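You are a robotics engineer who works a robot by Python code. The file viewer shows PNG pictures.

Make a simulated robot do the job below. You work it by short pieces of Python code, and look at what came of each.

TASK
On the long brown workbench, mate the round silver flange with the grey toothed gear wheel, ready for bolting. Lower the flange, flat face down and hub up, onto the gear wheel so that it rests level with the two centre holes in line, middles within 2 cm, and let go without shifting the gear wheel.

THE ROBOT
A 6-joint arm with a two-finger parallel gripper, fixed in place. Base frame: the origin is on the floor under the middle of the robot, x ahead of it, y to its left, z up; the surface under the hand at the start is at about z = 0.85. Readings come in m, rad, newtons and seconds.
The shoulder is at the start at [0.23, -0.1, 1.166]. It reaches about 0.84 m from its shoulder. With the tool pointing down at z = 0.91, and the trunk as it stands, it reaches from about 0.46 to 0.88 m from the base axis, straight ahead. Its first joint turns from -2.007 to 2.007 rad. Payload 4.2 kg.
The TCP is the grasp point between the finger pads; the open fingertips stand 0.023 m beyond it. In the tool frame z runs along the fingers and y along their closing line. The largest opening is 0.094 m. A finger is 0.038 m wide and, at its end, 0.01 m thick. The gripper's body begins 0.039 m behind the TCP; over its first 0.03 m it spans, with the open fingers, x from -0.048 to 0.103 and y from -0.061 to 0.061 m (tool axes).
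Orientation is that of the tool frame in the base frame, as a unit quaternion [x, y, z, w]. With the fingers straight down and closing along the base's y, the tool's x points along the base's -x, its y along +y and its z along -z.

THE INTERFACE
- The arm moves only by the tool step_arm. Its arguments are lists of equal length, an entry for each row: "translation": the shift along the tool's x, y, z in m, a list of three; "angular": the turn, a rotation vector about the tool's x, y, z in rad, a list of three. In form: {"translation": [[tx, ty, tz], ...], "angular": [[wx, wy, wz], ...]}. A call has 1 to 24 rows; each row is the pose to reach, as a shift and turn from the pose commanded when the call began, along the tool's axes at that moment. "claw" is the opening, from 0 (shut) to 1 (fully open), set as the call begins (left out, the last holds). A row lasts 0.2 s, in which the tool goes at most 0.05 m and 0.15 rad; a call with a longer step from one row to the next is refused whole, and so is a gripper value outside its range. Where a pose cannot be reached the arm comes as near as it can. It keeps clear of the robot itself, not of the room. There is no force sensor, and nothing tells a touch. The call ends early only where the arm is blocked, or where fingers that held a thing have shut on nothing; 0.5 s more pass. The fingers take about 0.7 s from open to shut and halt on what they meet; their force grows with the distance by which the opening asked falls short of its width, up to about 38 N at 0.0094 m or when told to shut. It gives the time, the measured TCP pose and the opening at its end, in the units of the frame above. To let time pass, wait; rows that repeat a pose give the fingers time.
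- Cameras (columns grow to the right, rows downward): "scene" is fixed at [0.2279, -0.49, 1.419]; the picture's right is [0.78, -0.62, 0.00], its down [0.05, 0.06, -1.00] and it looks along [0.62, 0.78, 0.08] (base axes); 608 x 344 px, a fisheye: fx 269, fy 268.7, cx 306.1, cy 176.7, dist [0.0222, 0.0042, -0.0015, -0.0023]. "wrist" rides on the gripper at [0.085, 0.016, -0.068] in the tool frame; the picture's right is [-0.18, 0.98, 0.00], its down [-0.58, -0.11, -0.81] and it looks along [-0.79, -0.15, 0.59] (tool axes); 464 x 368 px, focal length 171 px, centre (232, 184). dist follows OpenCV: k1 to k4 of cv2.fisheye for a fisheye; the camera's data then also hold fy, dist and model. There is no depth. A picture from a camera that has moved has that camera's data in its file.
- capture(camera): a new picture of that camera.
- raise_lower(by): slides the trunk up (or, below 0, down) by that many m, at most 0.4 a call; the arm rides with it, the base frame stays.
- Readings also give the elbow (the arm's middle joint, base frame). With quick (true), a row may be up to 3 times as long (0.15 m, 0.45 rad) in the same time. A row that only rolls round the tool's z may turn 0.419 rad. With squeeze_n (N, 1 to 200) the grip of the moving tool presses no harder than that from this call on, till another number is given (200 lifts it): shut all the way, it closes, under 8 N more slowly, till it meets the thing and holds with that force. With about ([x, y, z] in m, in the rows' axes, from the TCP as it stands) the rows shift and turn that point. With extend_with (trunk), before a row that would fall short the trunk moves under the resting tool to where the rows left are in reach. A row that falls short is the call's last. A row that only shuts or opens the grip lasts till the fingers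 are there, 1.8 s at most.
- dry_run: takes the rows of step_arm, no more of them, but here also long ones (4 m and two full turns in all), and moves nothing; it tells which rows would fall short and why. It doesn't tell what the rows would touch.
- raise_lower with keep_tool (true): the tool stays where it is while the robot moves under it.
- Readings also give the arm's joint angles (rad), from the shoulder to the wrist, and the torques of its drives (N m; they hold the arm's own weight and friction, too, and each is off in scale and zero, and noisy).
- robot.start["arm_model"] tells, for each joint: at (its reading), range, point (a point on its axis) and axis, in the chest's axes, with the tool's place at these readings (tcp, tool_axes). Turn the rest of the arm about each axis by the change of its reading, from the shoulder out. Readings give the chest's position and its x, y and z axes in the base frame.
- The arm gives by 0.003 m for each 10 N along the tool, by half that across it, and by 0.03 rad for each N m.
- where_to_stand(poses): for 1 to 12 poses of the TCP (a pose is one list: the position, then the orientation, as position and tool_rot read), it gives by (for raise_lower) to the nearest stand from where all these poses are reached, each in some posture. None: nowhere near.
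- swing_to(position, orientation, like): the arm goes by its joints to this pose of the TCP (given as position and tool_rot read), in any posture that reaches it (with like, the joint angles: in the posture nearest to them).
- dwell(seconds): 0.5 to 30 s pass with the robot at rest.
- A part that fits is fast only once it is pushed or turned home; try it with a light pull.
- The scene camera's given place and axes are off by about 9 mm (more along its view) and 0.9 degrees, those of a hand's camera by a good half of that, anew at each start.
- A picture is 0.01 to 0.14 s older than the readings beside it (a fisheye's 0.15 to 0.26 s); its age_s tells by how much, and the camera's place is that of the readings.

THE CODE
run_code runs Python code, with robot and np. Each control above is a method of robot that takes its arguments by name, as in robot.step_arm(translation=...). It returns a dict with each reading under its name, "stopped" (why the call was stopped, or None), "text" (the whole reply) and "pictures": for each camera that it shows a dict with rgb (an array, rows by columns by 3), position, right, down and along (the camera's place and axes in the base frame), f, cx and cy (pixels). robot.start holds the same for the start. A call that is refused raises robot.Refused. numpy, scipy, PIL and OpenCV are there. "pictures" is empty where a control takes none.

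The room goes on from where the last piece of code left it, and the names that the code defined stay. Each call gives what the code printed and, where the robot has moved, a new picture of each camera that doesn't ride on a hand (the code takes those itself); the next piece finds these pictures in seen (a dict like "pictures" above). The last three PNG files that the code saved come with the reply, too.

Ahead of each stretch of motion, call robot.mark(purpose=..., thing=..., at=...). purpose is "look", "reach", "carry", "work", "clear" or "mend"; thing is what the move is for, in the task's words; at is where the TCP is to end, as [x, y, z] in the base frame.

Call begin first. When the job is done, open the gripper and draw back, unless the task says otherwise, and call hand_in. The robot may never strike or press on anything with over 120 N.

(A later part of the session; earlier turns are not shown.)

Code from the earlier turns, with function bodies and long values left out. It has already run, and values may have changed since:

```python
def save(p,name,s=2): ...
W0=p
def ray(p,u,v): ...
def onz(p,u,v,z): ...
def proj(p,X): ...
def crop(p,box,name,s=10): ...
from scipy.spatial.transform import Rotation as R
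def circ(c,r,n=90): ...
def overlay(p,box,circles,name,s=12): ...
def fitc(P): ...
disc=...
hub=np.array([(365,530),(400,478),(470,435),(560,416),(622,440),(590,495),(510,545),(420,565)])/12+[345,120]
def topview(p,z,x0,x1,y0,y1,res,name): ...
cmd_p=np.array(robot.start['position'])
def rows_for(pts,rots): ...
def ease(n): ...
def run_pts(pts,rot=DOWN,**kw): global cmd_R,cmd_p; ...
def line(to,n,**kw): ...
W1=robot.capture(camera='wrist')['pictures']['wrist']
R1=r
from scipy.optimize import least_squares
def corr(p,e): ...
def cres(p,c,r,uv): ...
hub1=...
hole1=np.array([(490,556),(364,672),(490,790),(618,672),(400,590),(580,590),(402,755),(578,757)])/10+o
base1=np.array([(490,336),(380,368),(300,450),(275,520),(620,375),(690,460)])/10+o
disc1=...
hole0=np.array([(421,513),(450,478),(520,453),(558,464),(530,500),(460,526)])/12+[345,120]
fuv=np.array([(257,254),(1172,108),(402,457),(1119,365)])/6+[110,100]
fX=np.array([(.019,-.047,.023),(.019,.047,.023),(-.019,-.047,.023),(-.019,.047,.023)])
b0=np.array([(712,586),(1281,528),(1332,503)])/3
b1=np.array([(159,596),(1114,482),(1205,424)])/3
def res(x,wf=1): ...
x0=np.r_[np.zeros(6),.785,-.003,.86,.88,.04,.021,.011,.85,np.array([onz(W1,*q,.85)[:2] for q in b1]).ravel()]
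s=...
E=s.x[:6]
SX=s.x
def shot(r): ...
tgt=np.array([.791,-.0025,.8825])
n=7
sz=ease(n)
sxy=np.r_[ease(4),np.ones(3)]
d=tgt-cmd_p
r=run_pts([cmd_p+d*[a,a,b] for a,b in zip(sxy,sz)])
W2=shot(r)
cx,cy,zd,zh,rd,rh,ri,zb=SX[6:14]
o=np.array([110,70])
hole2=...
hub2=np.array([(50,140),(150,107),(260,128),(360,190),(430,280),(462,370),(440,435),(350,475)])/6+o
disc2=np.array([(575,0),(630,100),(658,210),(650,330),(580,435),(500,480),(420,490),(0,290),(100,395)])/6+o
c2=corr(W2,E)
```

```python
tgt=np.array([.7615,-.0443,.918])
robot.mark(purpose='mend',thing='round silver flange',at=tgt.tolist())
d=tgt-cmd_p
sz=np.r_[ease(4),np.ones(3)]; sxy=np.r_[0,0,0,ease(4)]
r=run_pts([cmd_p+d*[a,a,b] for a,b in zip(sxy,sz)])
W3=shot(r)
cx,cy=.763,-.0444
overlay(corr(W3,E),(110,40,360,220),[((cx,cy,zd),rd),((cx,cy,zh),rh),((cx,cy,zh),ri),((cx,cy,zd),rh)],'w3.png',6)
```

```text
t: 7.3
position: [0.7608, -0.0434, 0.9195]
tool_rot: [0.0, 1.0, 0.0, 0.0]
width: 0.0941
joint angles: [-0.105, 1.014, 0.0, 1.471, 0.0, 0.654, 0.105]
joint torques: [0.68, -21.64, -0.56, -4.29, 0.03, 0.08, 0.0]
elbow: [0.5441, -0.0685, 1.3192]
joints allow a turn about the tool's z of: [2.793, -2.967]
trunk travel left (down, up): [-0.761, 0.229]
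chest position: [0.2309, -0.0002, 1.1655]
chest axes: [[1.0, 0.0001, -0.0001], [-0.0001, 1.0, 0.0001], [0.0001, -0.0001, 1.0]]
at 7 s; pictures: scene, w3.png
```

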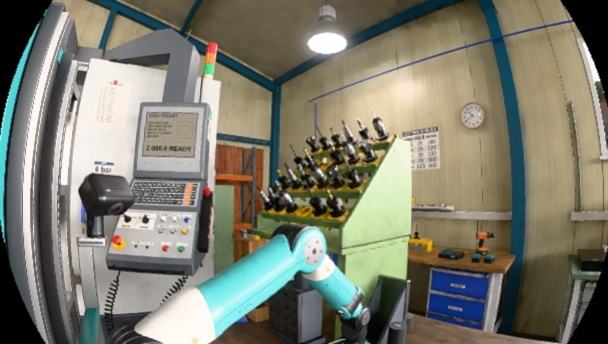

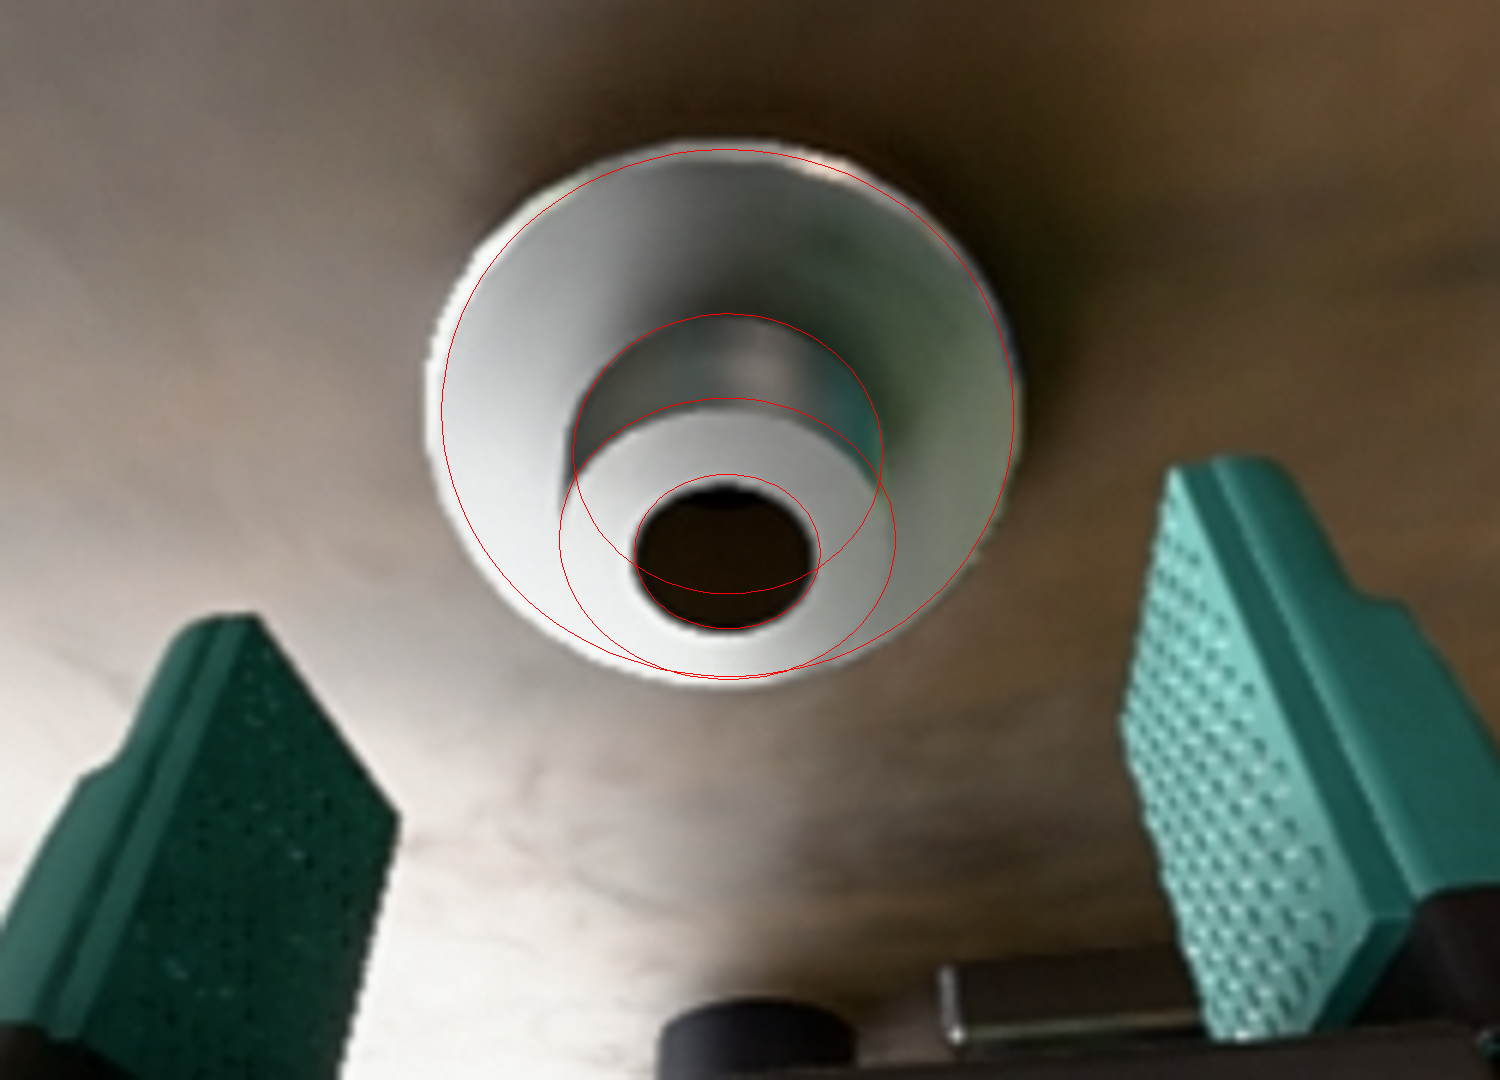

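```python
tgt=np.array([.7625,-.0448,.8835])
robot.mark(purpose='reach',thing='round silver flange',at=tgt.tolist())
r=line(tgt,4)
W4=shot(r)
overlay(corr(W4,E),(110,60,360,240),[((cx,cy,zd),rd),((cx,cy,zh),rh),((cx,cy,zh),ri),((cx,cy,zd),rh)],'w4.png',6)
```

```text
t: 8.5
position: [0.7637, -0.0447, 0.8847]
tool_rot: [0.0, 1.0, 0.0, -0.001]
width: 0.0941
joint angles: [-0.103, 1.094, 0.0, 1.433, 0.0, 0.614, 0.103]
joint torques: [0.4, -22.29, -0.63, -3.87, 0.01, -0.12, 0.03]
elbow: [0.5574, -0.0658, 1.2949]
joints allow a turn about the tool's z of: [2.793, -2.967]
trunk travel left (down, up): [-0.761, 0.229]
chest position: [0.2309, -0.0002, 1.1655]
chest axes: [[1.0, 0.0, -0.0001], [0.0, 1.0, 0.0], [0.0001, 0.0, 1.0]]
at 8 s; pictures: scene, w4.png
```

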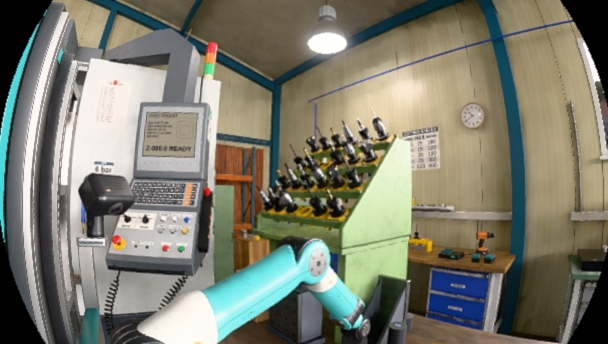

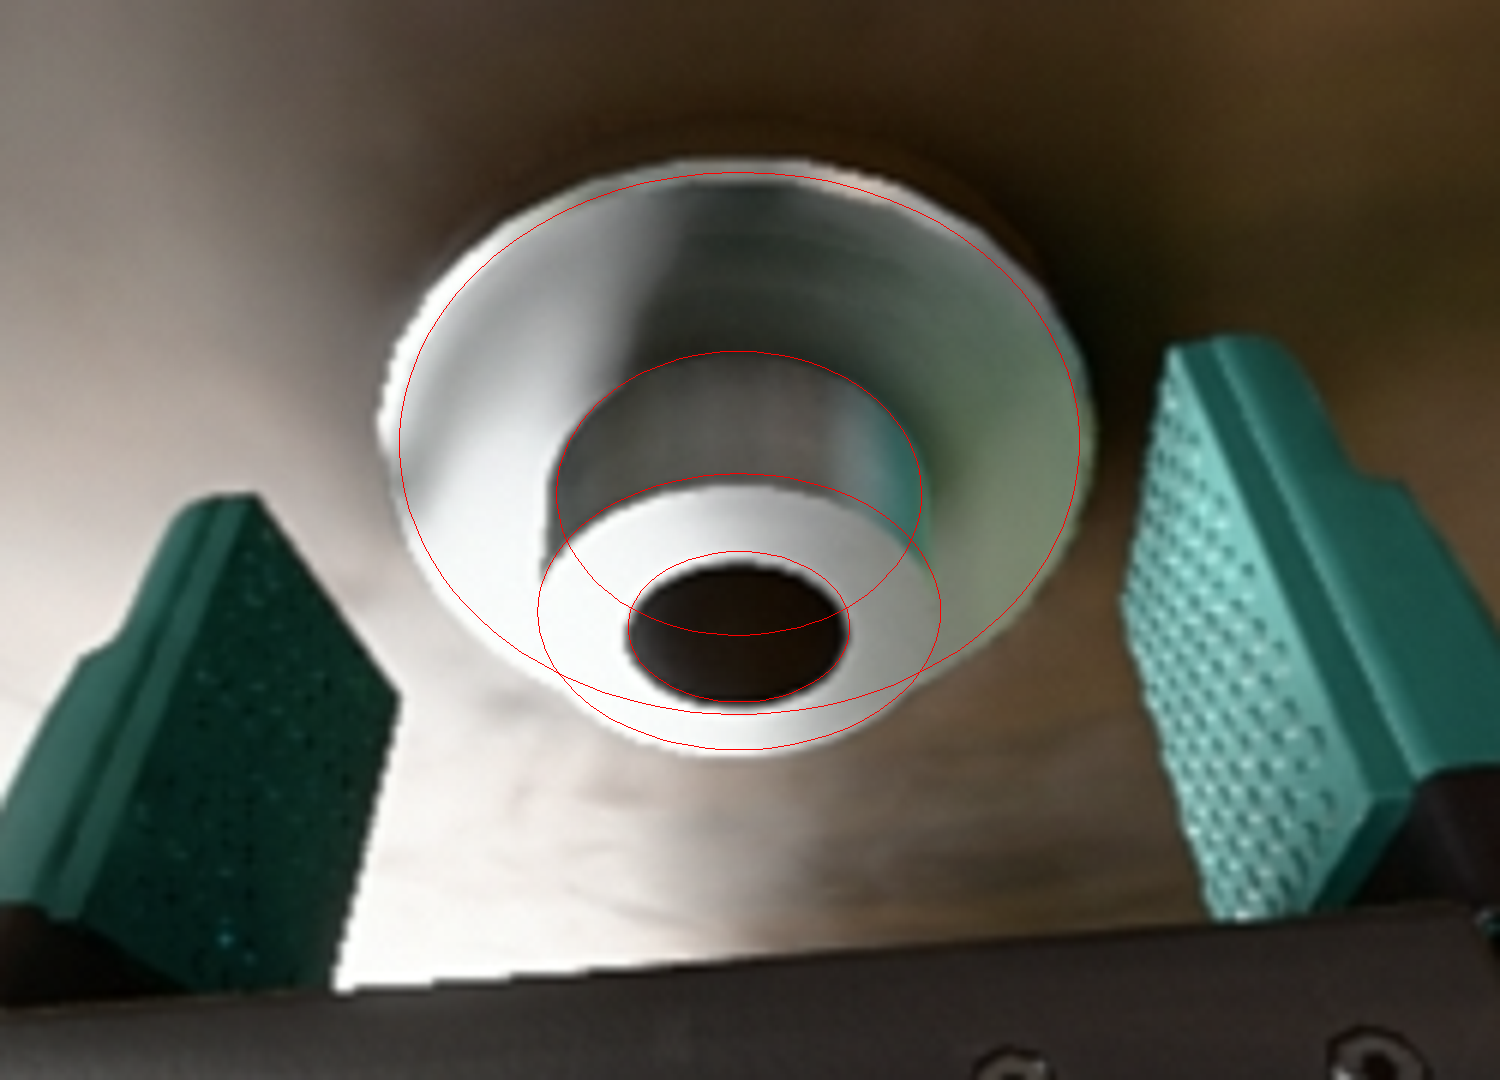

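```python
r=run_pts([cmd_p.copy()],claw=0.0)
W5=shot(r)
overlay(corr(W5,E),(110,60,360,240),[((cx,cy,zd),rd),((cx,cy,zh),rh),((cx,cy,zh),ri),((cx,cy,zd),rh)],'w5.png',6)
# gear from the first picture
o=np.array([220,55])
grim0=np.array([(520,248),(380,283),(270,385),(220,530),(260,675),(440,760),(600,708),(700,590),(735,450),(680,310)])/12+o
ghole0=np.array([(490,458),(412,535),(472,600),(552,520),(435,480),(535,478),(530,575),(428,580)])/12+o
for z in (.86,.865,.87,.875,.88):
    print(z,fitc(np.array([onz(W0,*q,z) for q in grim0])),fitc(np.array([onz(W0,*q,z) for q in ghole0])))
```

```text
t: 9.9
position: [0.7638, -0.0448, 0.8844]
tool_rot: [0.0, 1.0, 0.001, -0.001]
width: 0.0414
joint angles: [-0.101, 1.096, 0.0, 1.433, -0.002, 0.614, 0.103]
joint torques: [0.55, -22.28, -0.56, -3.99, -0.27, -0.11, 0.04]
elbow: [0.5574, -0.0658, 1.2949]
joints allow a turn about the tool's z of: [2.793, -2.967]
trunk travel left (down, up): [-0.761, 0.229]
chest position: [0.2309, -0.0002, 1.1655]
chest axes: [[1.0, 0.0, 0.0], [0.0, 1.0, 0.0], [0.0, 0.0, 1.0]]
0.86 (array([ 0.5866, -0.2959]), np.float64(0.03889507259669955), np.float64(0.0005183875549817159)) (array([ 0.5871, -0.2947]), np.float64(0.010799449290626963), np.float64(0.00019133673642249141))
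0.865 (array([ 0.5839, -0.2962]), np.float64(0.038269548753072105), np.float64(0.0005100506692470553)) (array([ 0.5844, -0.295 ]), np.float64(0.01062576885817171), np.float64(0.00018825959366882176))
0.87 (array([ 0.5812, -0.2965]), np.float64(0.037644024909439), np.float64(0.0005017137835123892)) (array([ 0.5817, -0.2954]), np.float64(0.010452088425701247), np.float64(0.00018518245091518032))
0.875 (array([ 0.5785, -0.2968]), np.float64(0.03701850106582038), np.float64(0.0004933768977777278)) (array([ 0.579 , -0.2957]), np.float64(0.010278407993221557), np.float64(0.0001821053081615085))
0.88 (array([ 0.5758, -0.2972]), np.float64(0.03639297722219392), np.float64(0.00048504001204306615)) (array([ 0.5763, -0.2961]), np.float64(0.010104727560767869), np.float64(0.0001790281654078383))
at 10 s; pictures: scene, w5.png
```

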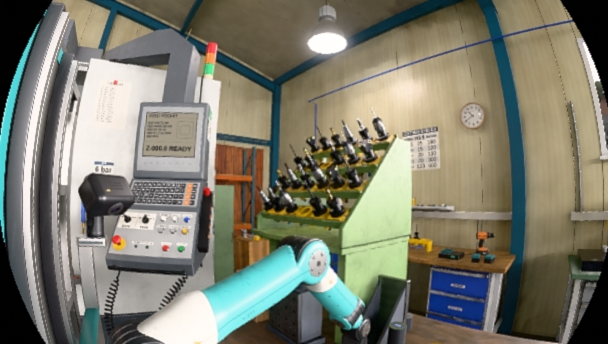

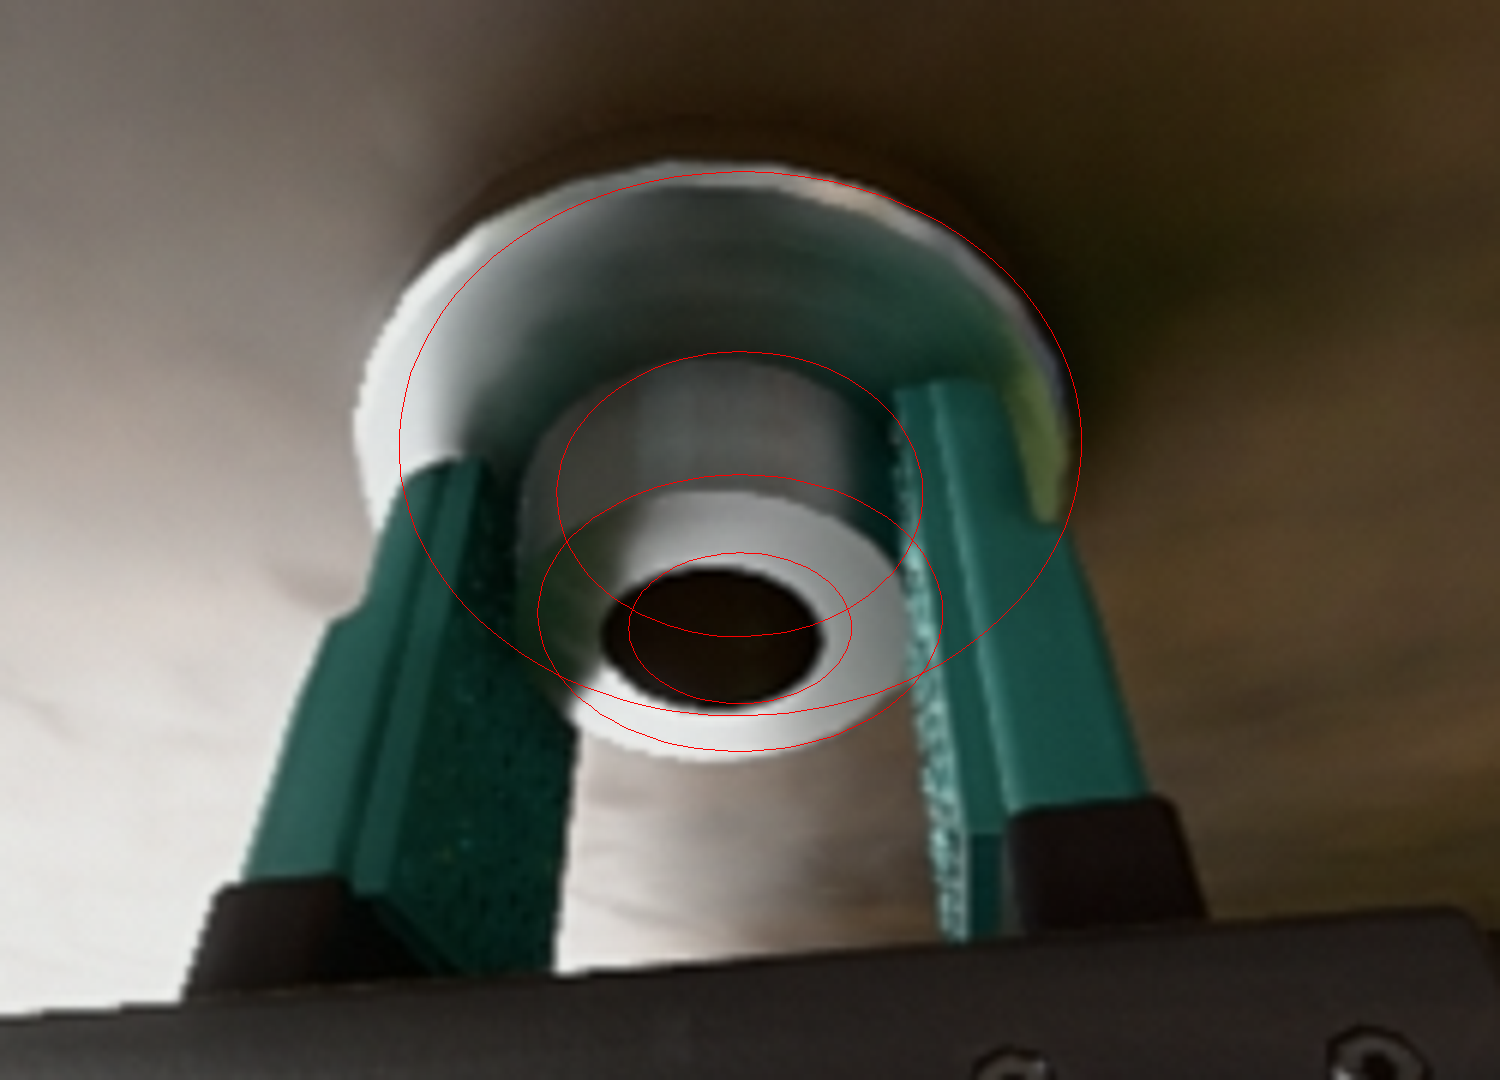

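```python
def bez(P,s):
    P=[np.array(q,float) for q in P]
    while len(P)>1: P=[a+(b-a)*s for a,b in zip(P[:-1],P[1:])]
    return P[0]
def bezpts(P,n):
    ss=np.linspace(0,1,400); Q=np.array([bez(P,s) for s in ss]); L=np.r_[0,np.cumsum(np.linalg.norm(np.diff(Q,axis=0),axis=1))]
    return [bez(P,np.interp(e*L[-1],L,ss)) for e in ease(n)]
tgt=np.array([.616,-.24,.96])
robot.mark(purpose='carry',thing='round silver flange',at=tgt.tolist())
pts=bezpts([cmd_p,cmd_p+[0,0,.10],[.73,-.09,.985],tgt],14)
r=run_pts(pts)
W6=shot(r); save(W6,'w6.png',3)
crop(W6,(90,0,250,140),'g6.png',8)
```

```text
t: 13.1
position: [0.6162, -0.2411, 0.9592]
tool_rot: [0.0, 1.0, 0.001, -0.001]
width: 0.0414
joint angles: [0.351, 0.71, 0.0, 2.028, -0.002, 0.403, -0.351]
joint torques: [0.36, -17.77, -0.62, -3.52, -0.05, 0.12, 0.03]
elbow: [0.4691, -0.1875, 1.406]
joints allow a turn about the tool's z of: [3.316, -2.618]
trunk travel left (down, up): [-0.761, 0.229]
chest position: [0.2309, -0.0003, 1.1654]
chest axes: [[1.0, 0.0, -0.0001], [0.0, 1.0, 0.0001], [0.0001, -0.0001, 1.0]]
at 13 s; pictures: scene, w6.png, g6.png
```

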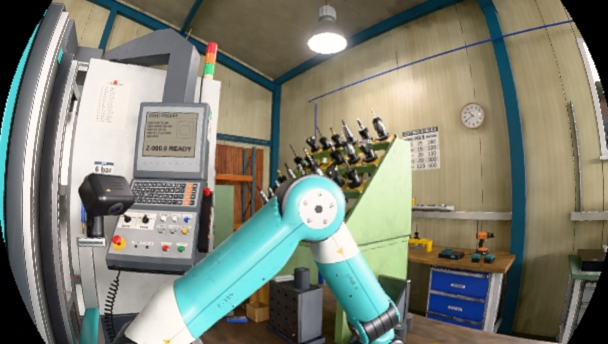

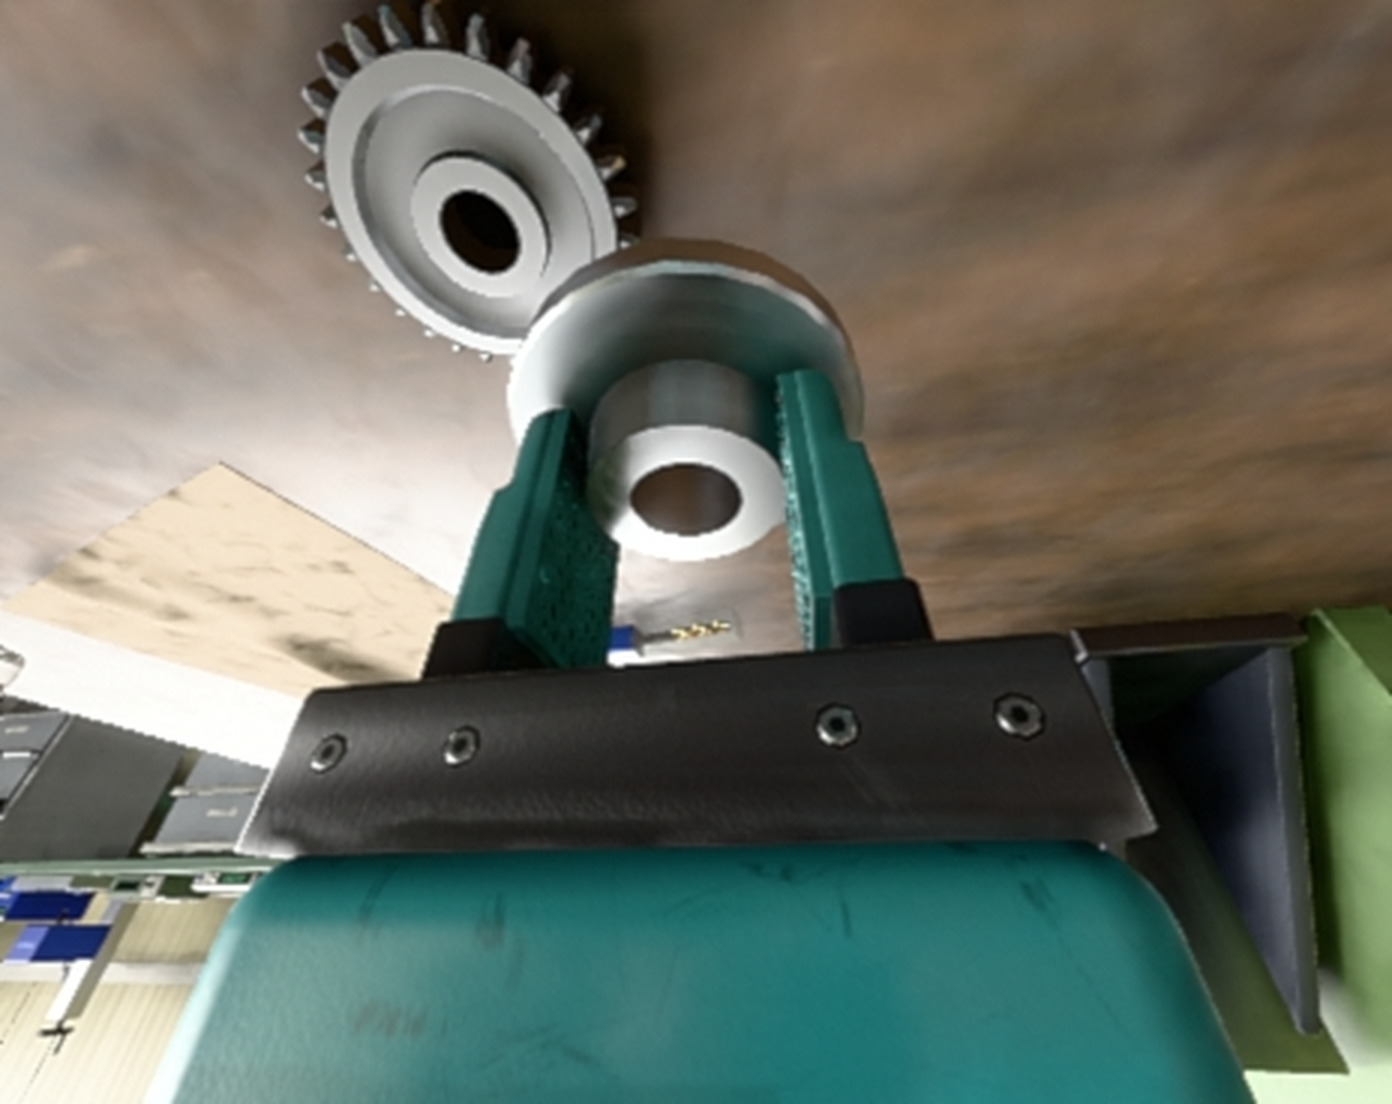

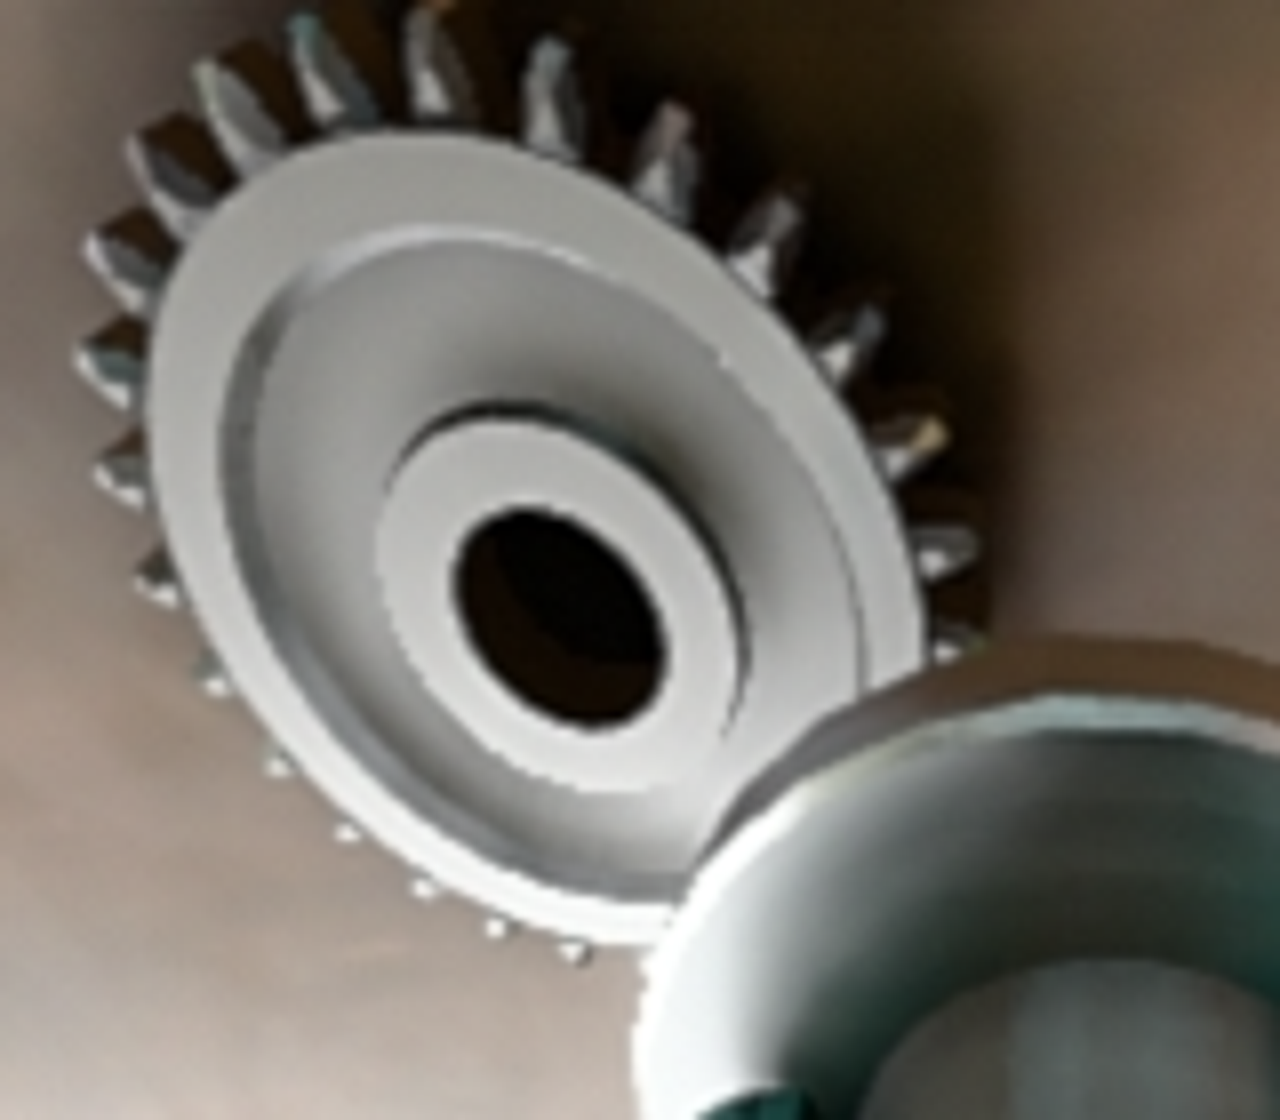

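```python
o=np.array([90,0])
grim6=np.array([(420,131),(280,160),(185,250),(147,400),(170,560),(260,720),(400,855),(540,930),(620,944),(922,640),(890,490),(800,335),(680,228),(560,162)])/8+o
ghole6=np.array([(525,507),(470,530),(452,585),(480,665),(540,717),(600,731),(650,710),(668,660),(640,580),(585,525)])/8+o
ghub6=np.array([(500,417),(410,455),(376,550),(420,675),(520,765),(620,792),(720,740),(737,660),(690,535),(600,447)])/8+o
o=np.array([110,60])
hole5=np.array([(601,636),(712,567),(824,640),(715,709),(635,588),(790,588),(635,686),(792,688)])/6+o
hole4=np.array([(626,633),(738,562),(849,633),(738,705),(660,582),(816,582),(660,684),(816,684)])/6+o
hole3=np.array([(632,560),(724,485),(817,558),(724,633),(660,507),(790,506),(660,612),(790,611)])/6+[110,40]
pb0=np.array([(554,419)])/3; pb6=np.array([(220,461)])/3; rk6=np.array([(1316,608)])/3
def res2(x):
    e=x[:6]; ri=x[12]; zh=x[9]; zb=x[13]
    gx,gy,gz,gzh,gr,gi,gh,px,py,f2x,f2y,hx=x[20:32]
    a=corr(W0,e); b=corr(W6,e)
    return np.concatenate([res(x[:20],.15),
      cres(a,(gx,gy,gz),gr,grim0),cres(a,(gx,gy,gzh),gi,ghole0),cres(b,(gx,gy,gz),gr,grim6),cres(b,(gx,gy,gzh),gi,ghole6),cres(b,(gx,gy,gzh),gh,ghub6),
      (proj(a,[px,py,zb])-pb0).ravel(),(proj(b,[px,py,zb])-pb6).ravel(),
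      .5*cres(corr(W3,e),(f2x,f2y,zh),ri,hole3),.5*cres(corr(W4,e),(f2x,f2y,zh),ri,hole4),cres(corr(W5,e),(W5['tcp'][0]+hx,W5['tcp'][1],zh),ri,hole5)])
x0=np.r_[SX,.581,-.296,.87,.87,.0376,.0105,.018,onz(W0,*pb0[0],.85)[:2],.763,-.044,0]
s=least_squares(res2,x0,x_scale=.001)
print(s.x[:6],s.x[6:14],s.x[20:],np.std(s.fun),sep='\n')
E2=s.x[:6]; gx,gy,gz,gzh,gr,gi,gh=s.x[20:27]; SX2=s.x
print('gear height',gz-s.x[13],gzh-s.x[13],'gear top - flange top',gz-s.x[9])
zh=s.x[9]; zd=s.x[8]; zb=s.x[13]; hx=s.x[31]
dz=W6['tcp'][2]-W5['tcp'][2]; fx,fy=W6['tcp'][0]+hx,W6['tcp'][1]
overlay(corr(W6,E2),(90,0,310,200),[((gx,gy,gz),gr),((gx,gy,gzh),gi),((gx,gy,gzh),gh),((fx,fy,zh+dz),ri),((fx,fy,zh+dz),rh),((fx,fy,zd+dz),rd),((fx,fy,zb+dz),.041)],'o6.png',6)
```

```text
[-0.0017  0.0021  0.0028  0.0047 -0.0061 -0.0039]
[0.79   0.0003 0.8572 0.8761 0.0389 0.0214 0.0118 0.8509]
[ 0.5859 -0.2945  0.8669  0.867   0.0383  0.0108  0.0181  0.6587 -0.4709  0.7624 -0.0422 -0.0016]
0.3334790686805855
gear height 0.015994337434965256 0.016085476483793326 gear top - flange top -0.009223142842931908
at 13 s; pictures: o6.png
```

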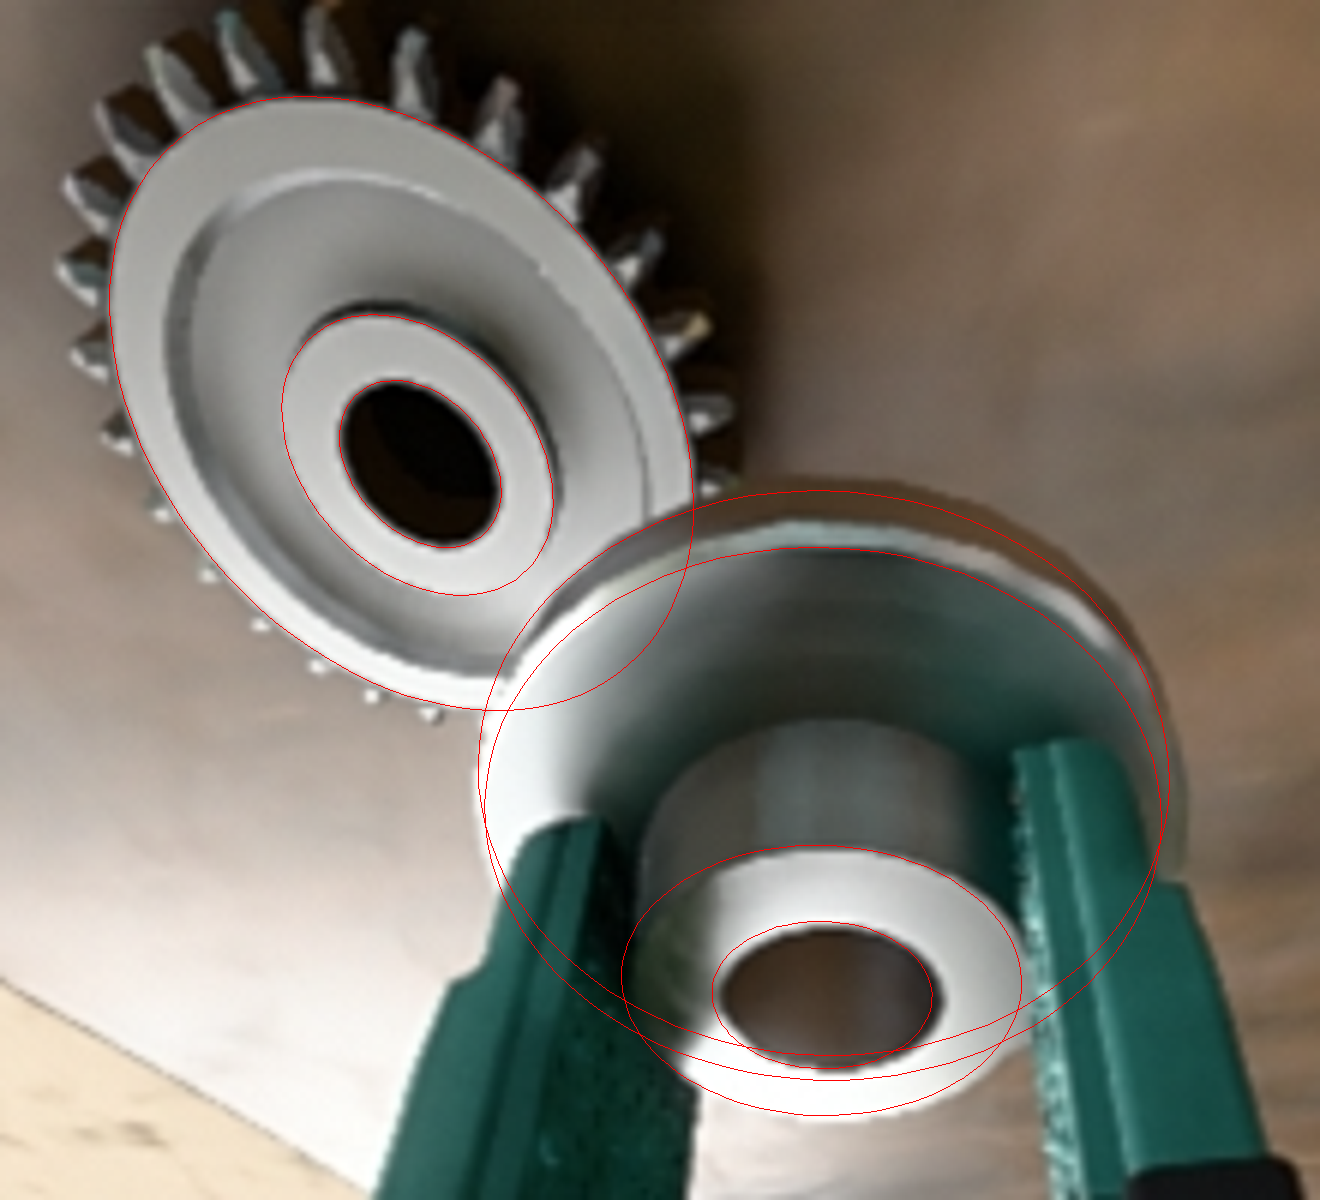

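```python
tgt=np.array([.587,-.295,.924])
robot.mark(purpose='carry',thing='round silver flange',at=tgt.tolist())
r=run_pts(bezpts([cmd_p,[.587,-.295,.952],tgt],7))
W7=shot(r)
def ov(W,name,box=(130,10,330,200)):
    dz=W['tcp'][2]-W5['tcp'][2]; fx,fy=W['tcp'][0]+hx,W['tcp'][1]
    overlay(corr(W,E2),box,[((gx,gy,gz),gr),((gx,gy,gzh),gi),((gx,gy,gz-.004),.046),((fx,fy,zh+dz),ri),((fx,fy,zd+dz),rd)],name,6)
ov(W7,'o7.png')
```

```text
t: 15.0
position: [0.5896, -0.2959, 0.9243]
tool_rot: [0.0, 1.0, 0.001, -0.001]
width: 0.0414
joint angles: [0.497, 0.798, 0.0, 2.025, -0.002, 0.321, -0.497]
joint torques: [0.28, -18.18, -0.6, -2.75, -0.02, -0.06, 0.04]
elbow: [0.4728, -0.2317, 1.3872]
joints allow a turn about the tool's z of: [3.491, -2.443]
trunk travel left (down, up): [-0.761, 0.229]
chest position: [0.2309, -0.0002, 1.1655]
chest axes: [[1.0, 0.0, -0.0001], [0.0, 1.0, 0.0001], [0.0001, -0.0001, 1.0]]
at 15 s; pictures: scene, o7.png
```

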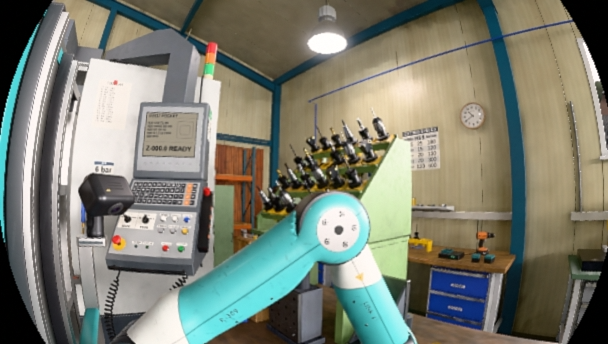

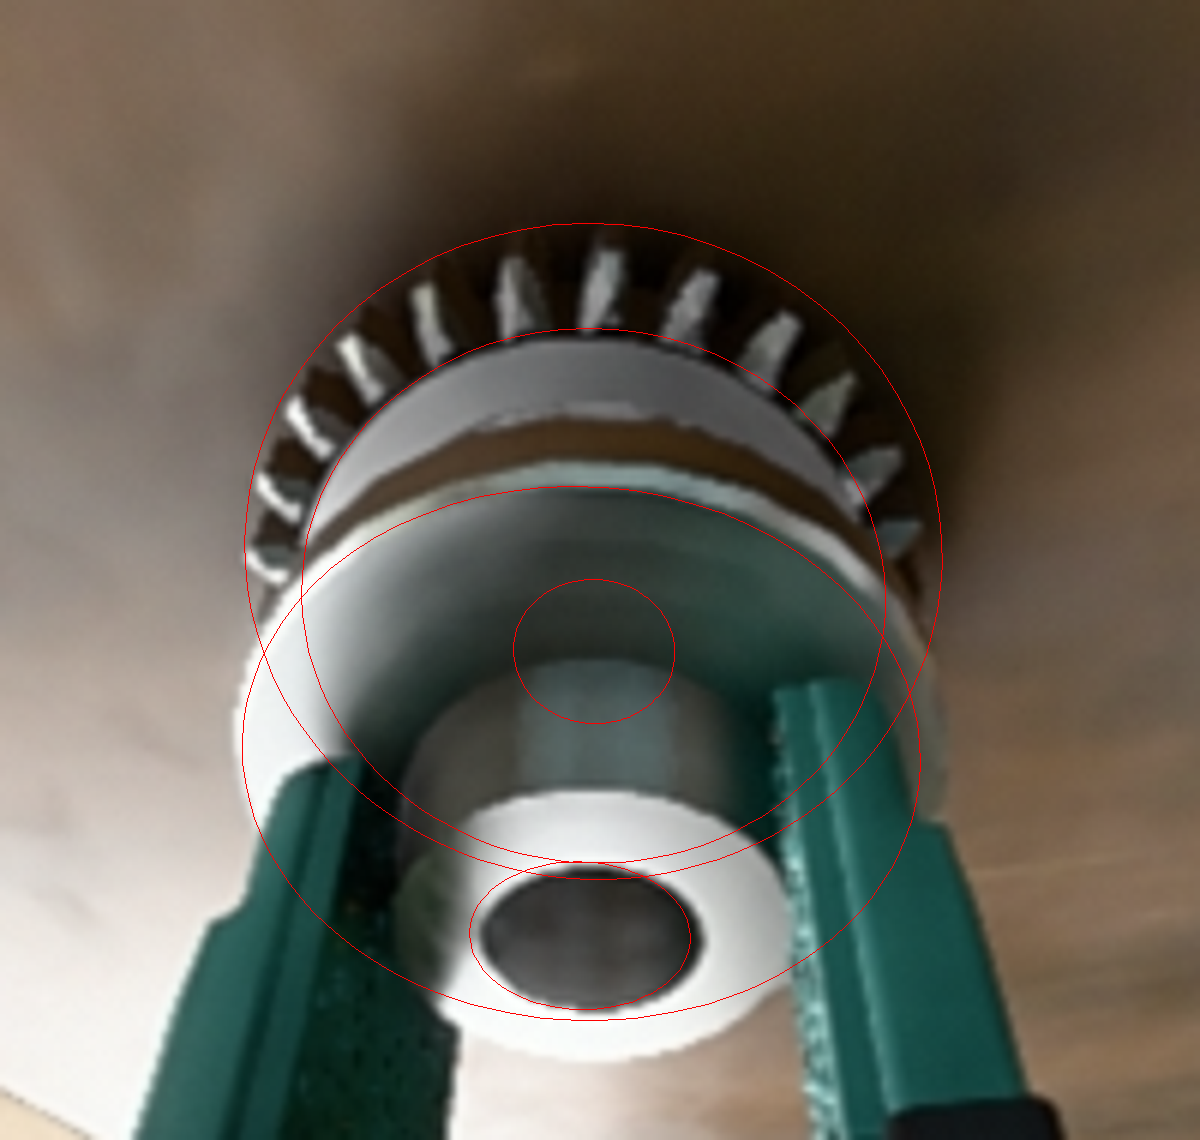

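```python
tgt=np.array([.5855,-.295,.9005])
robot.mark(purpose='carry',thing='round silver flange',at=tgt.tolist())
d=tgt-cmd_p; n=6
sz=ease(n); sxy=np.r_[ease(3),np.ones(3)]
r=run_pts([cmd_p+d*[a,a,b] for a,b in zip(sxy,sz)])
W8=shot(r); ov(W8,'o8.png')
```

```text
t: 16.6
position: [0.5861, -0.2949, 0.9019]
tool_rot: [0.0, 1.0, 0.001, -0.001]
width: 0.0414
joint angles: [0.501, 0.855, 0.0, 2.014, -0.002, 0.272, -0.501]
joint torques: [0.3, -18.61, -0.65, -2.56, -0.02, -0.11, 0.06]
elbow: [0.4819, -0.2372, 1.3673]
joints allow a turn about the tool's z of: [3.491, -2.443]
trunk travel left (down, up): [-0.761, 0.229]
chest position: [0.2309, -0.0003, 1.1654]
chest axes: [[1.0, 0.0, -0.0001], [0.0, 1.0, 0.0001], [0.0001, -0.0001, 1.0]]
at 17 s; pictures: scene, o8.png
```

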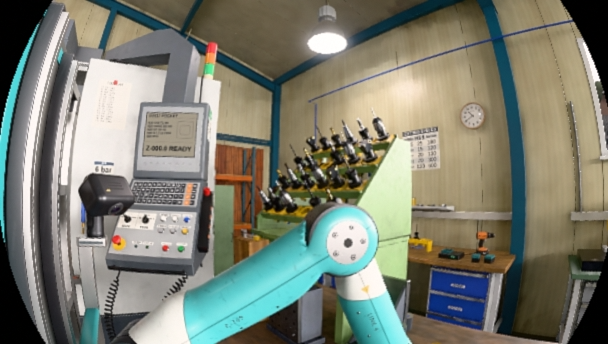

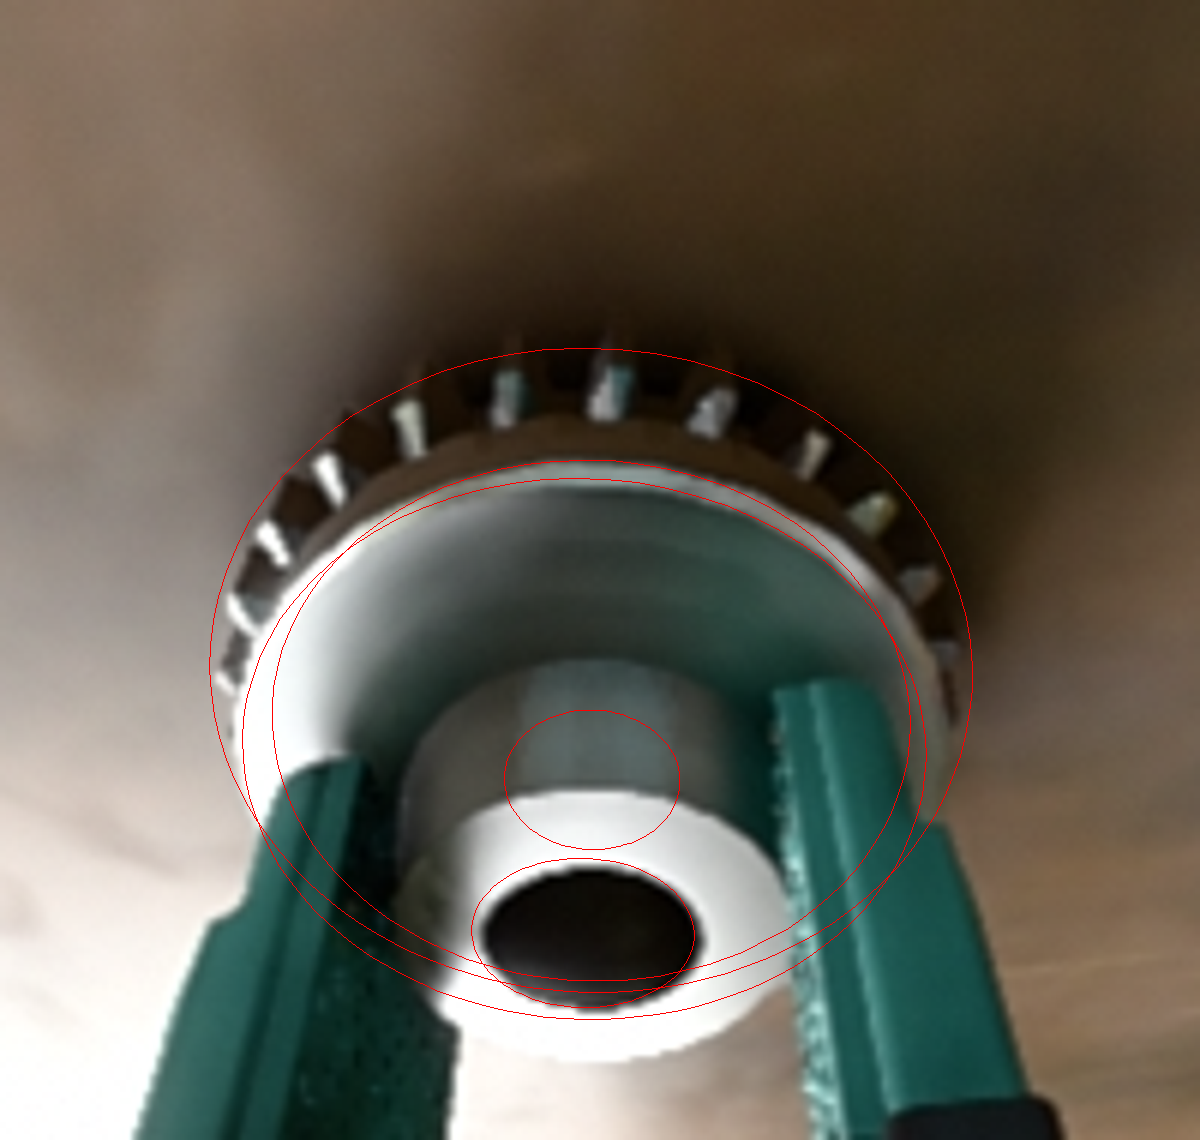

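```python
tgt=np.array([.5855,-.295,.8975])
robot.mark(purpose='carry',thing='round silver flange',at=tgt.tolist())
r=line(tgt,2)
W9=shot(r); ov(W9,'o9.png')
```

```text
t: 17.1
position: [0.5867, -0.2951, 0.9001]
tool_rot: [0.0, 1.0, 0.001, -0.001]
width: 0.0414
joint angles: [0.501, 0.86, 0.0, 2.012, -0.002, 0.271, -0.501]
joint torques: [0.04, -17.09, -0.56, -2.57, 0.22, -0.48, 0.05]
elbow: [0.4811, -0.2373, 1.367]
joints allow a turn about the tool's z of: [3.491, -2.443]
trunk travel left (down, up): [-0.761, 0.229]
chest position: [0.2308, -0.0002, 1.1656]
chest axes: [[1.0, 0.0, 0.0001], [0.0, 1.0, 0.0], [-0.0001, 0.0, 1.0]]
at 17 s; pictures: scene, o9.png
```

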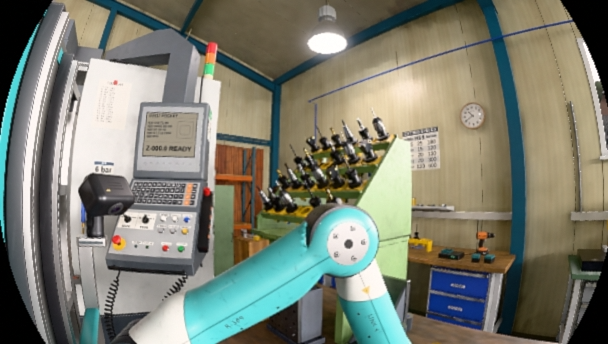

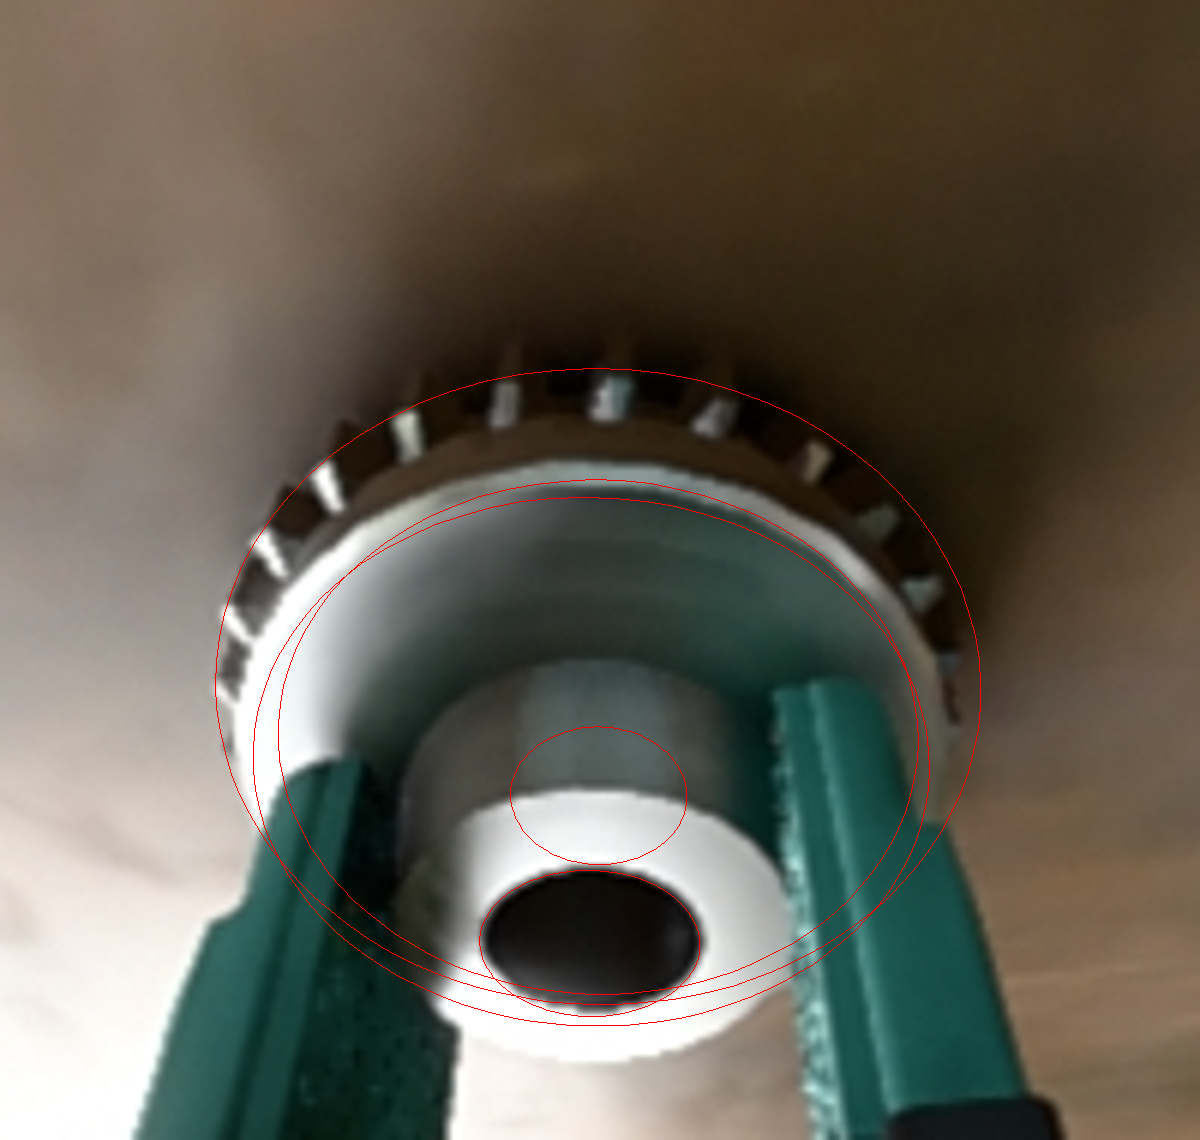

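```python
tgt=np.array([.5855,-.295,1.02])
robot.mark(purpose='clear',thing='round silver flange',at=tgt.tolist())
r=run_pts([cmd_p.copy()],claw=1.0)
assert r['width']>.07
r=line(tgt,7)
W10=shot(r); save(W10,'w10.png',3)
h=gz-zb
overlay(corr(W10,E2),(180,20,290,130),[((gx,gy,gz-.004),.046),((gx,gy,zh+h),ri),((gx,gy,zd+h),rd)],'o10.png',10)
```

```text
t: 17.9
position: [0.5878, -0.2956, 0.8981]
tool_rot: [0.0, 1.0, 0.001, -0.001]
width: 0.0937
joint angles: [0.501, 0.866, 0.0, 2.011, -0.002, 0.267, -0.501]
joint torques: [0.62, -18.49, -0.54, -2.68, -0.11, 0.03, 0.02]
elbow: [0.4847, -0.2379, 1.3668]
joints allow a turn about the tool's z of: [3.491, -2.443]
trunk travel left (down, up): [-0.761, 0.229]
chest position: [0.2309, -0.0002, 1.1654]
chest axes: [[1.0, 0.0, -0.0001], [0.0, 1.0, 0.0001], [0.0001, -0.0001, 1.0]]
t: 19.7
position: [0.5856, -0.2955, 1.0199]
tool_rot: [0.0, 1.0, 0.001, -0.001]
width: 0.0937
joint angles: [0.503, 0.555, 0.0, 2.044, -0.002, 0.545, -0.503]
joint torques: [0.1, -15.95, -0.64, -3.85, 0.01, -0.01, 0.05]
elbow: [0.4202, -0.2051, 1.4428]
joints allow a turn about the tool's z of: [3.491, -2.443]
trunk travel left (down, up): [-0.761, 0.229]
chest position: [0.2309, -0.0003, 1.1654]
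chest axes: [[1.0, 0.0, -0.0001], [0.0, 1.0, 0.0001], [0.0001, -0.0001, 1.0]]
at 20 s; pictures: scene, w10.png, o10.png
```

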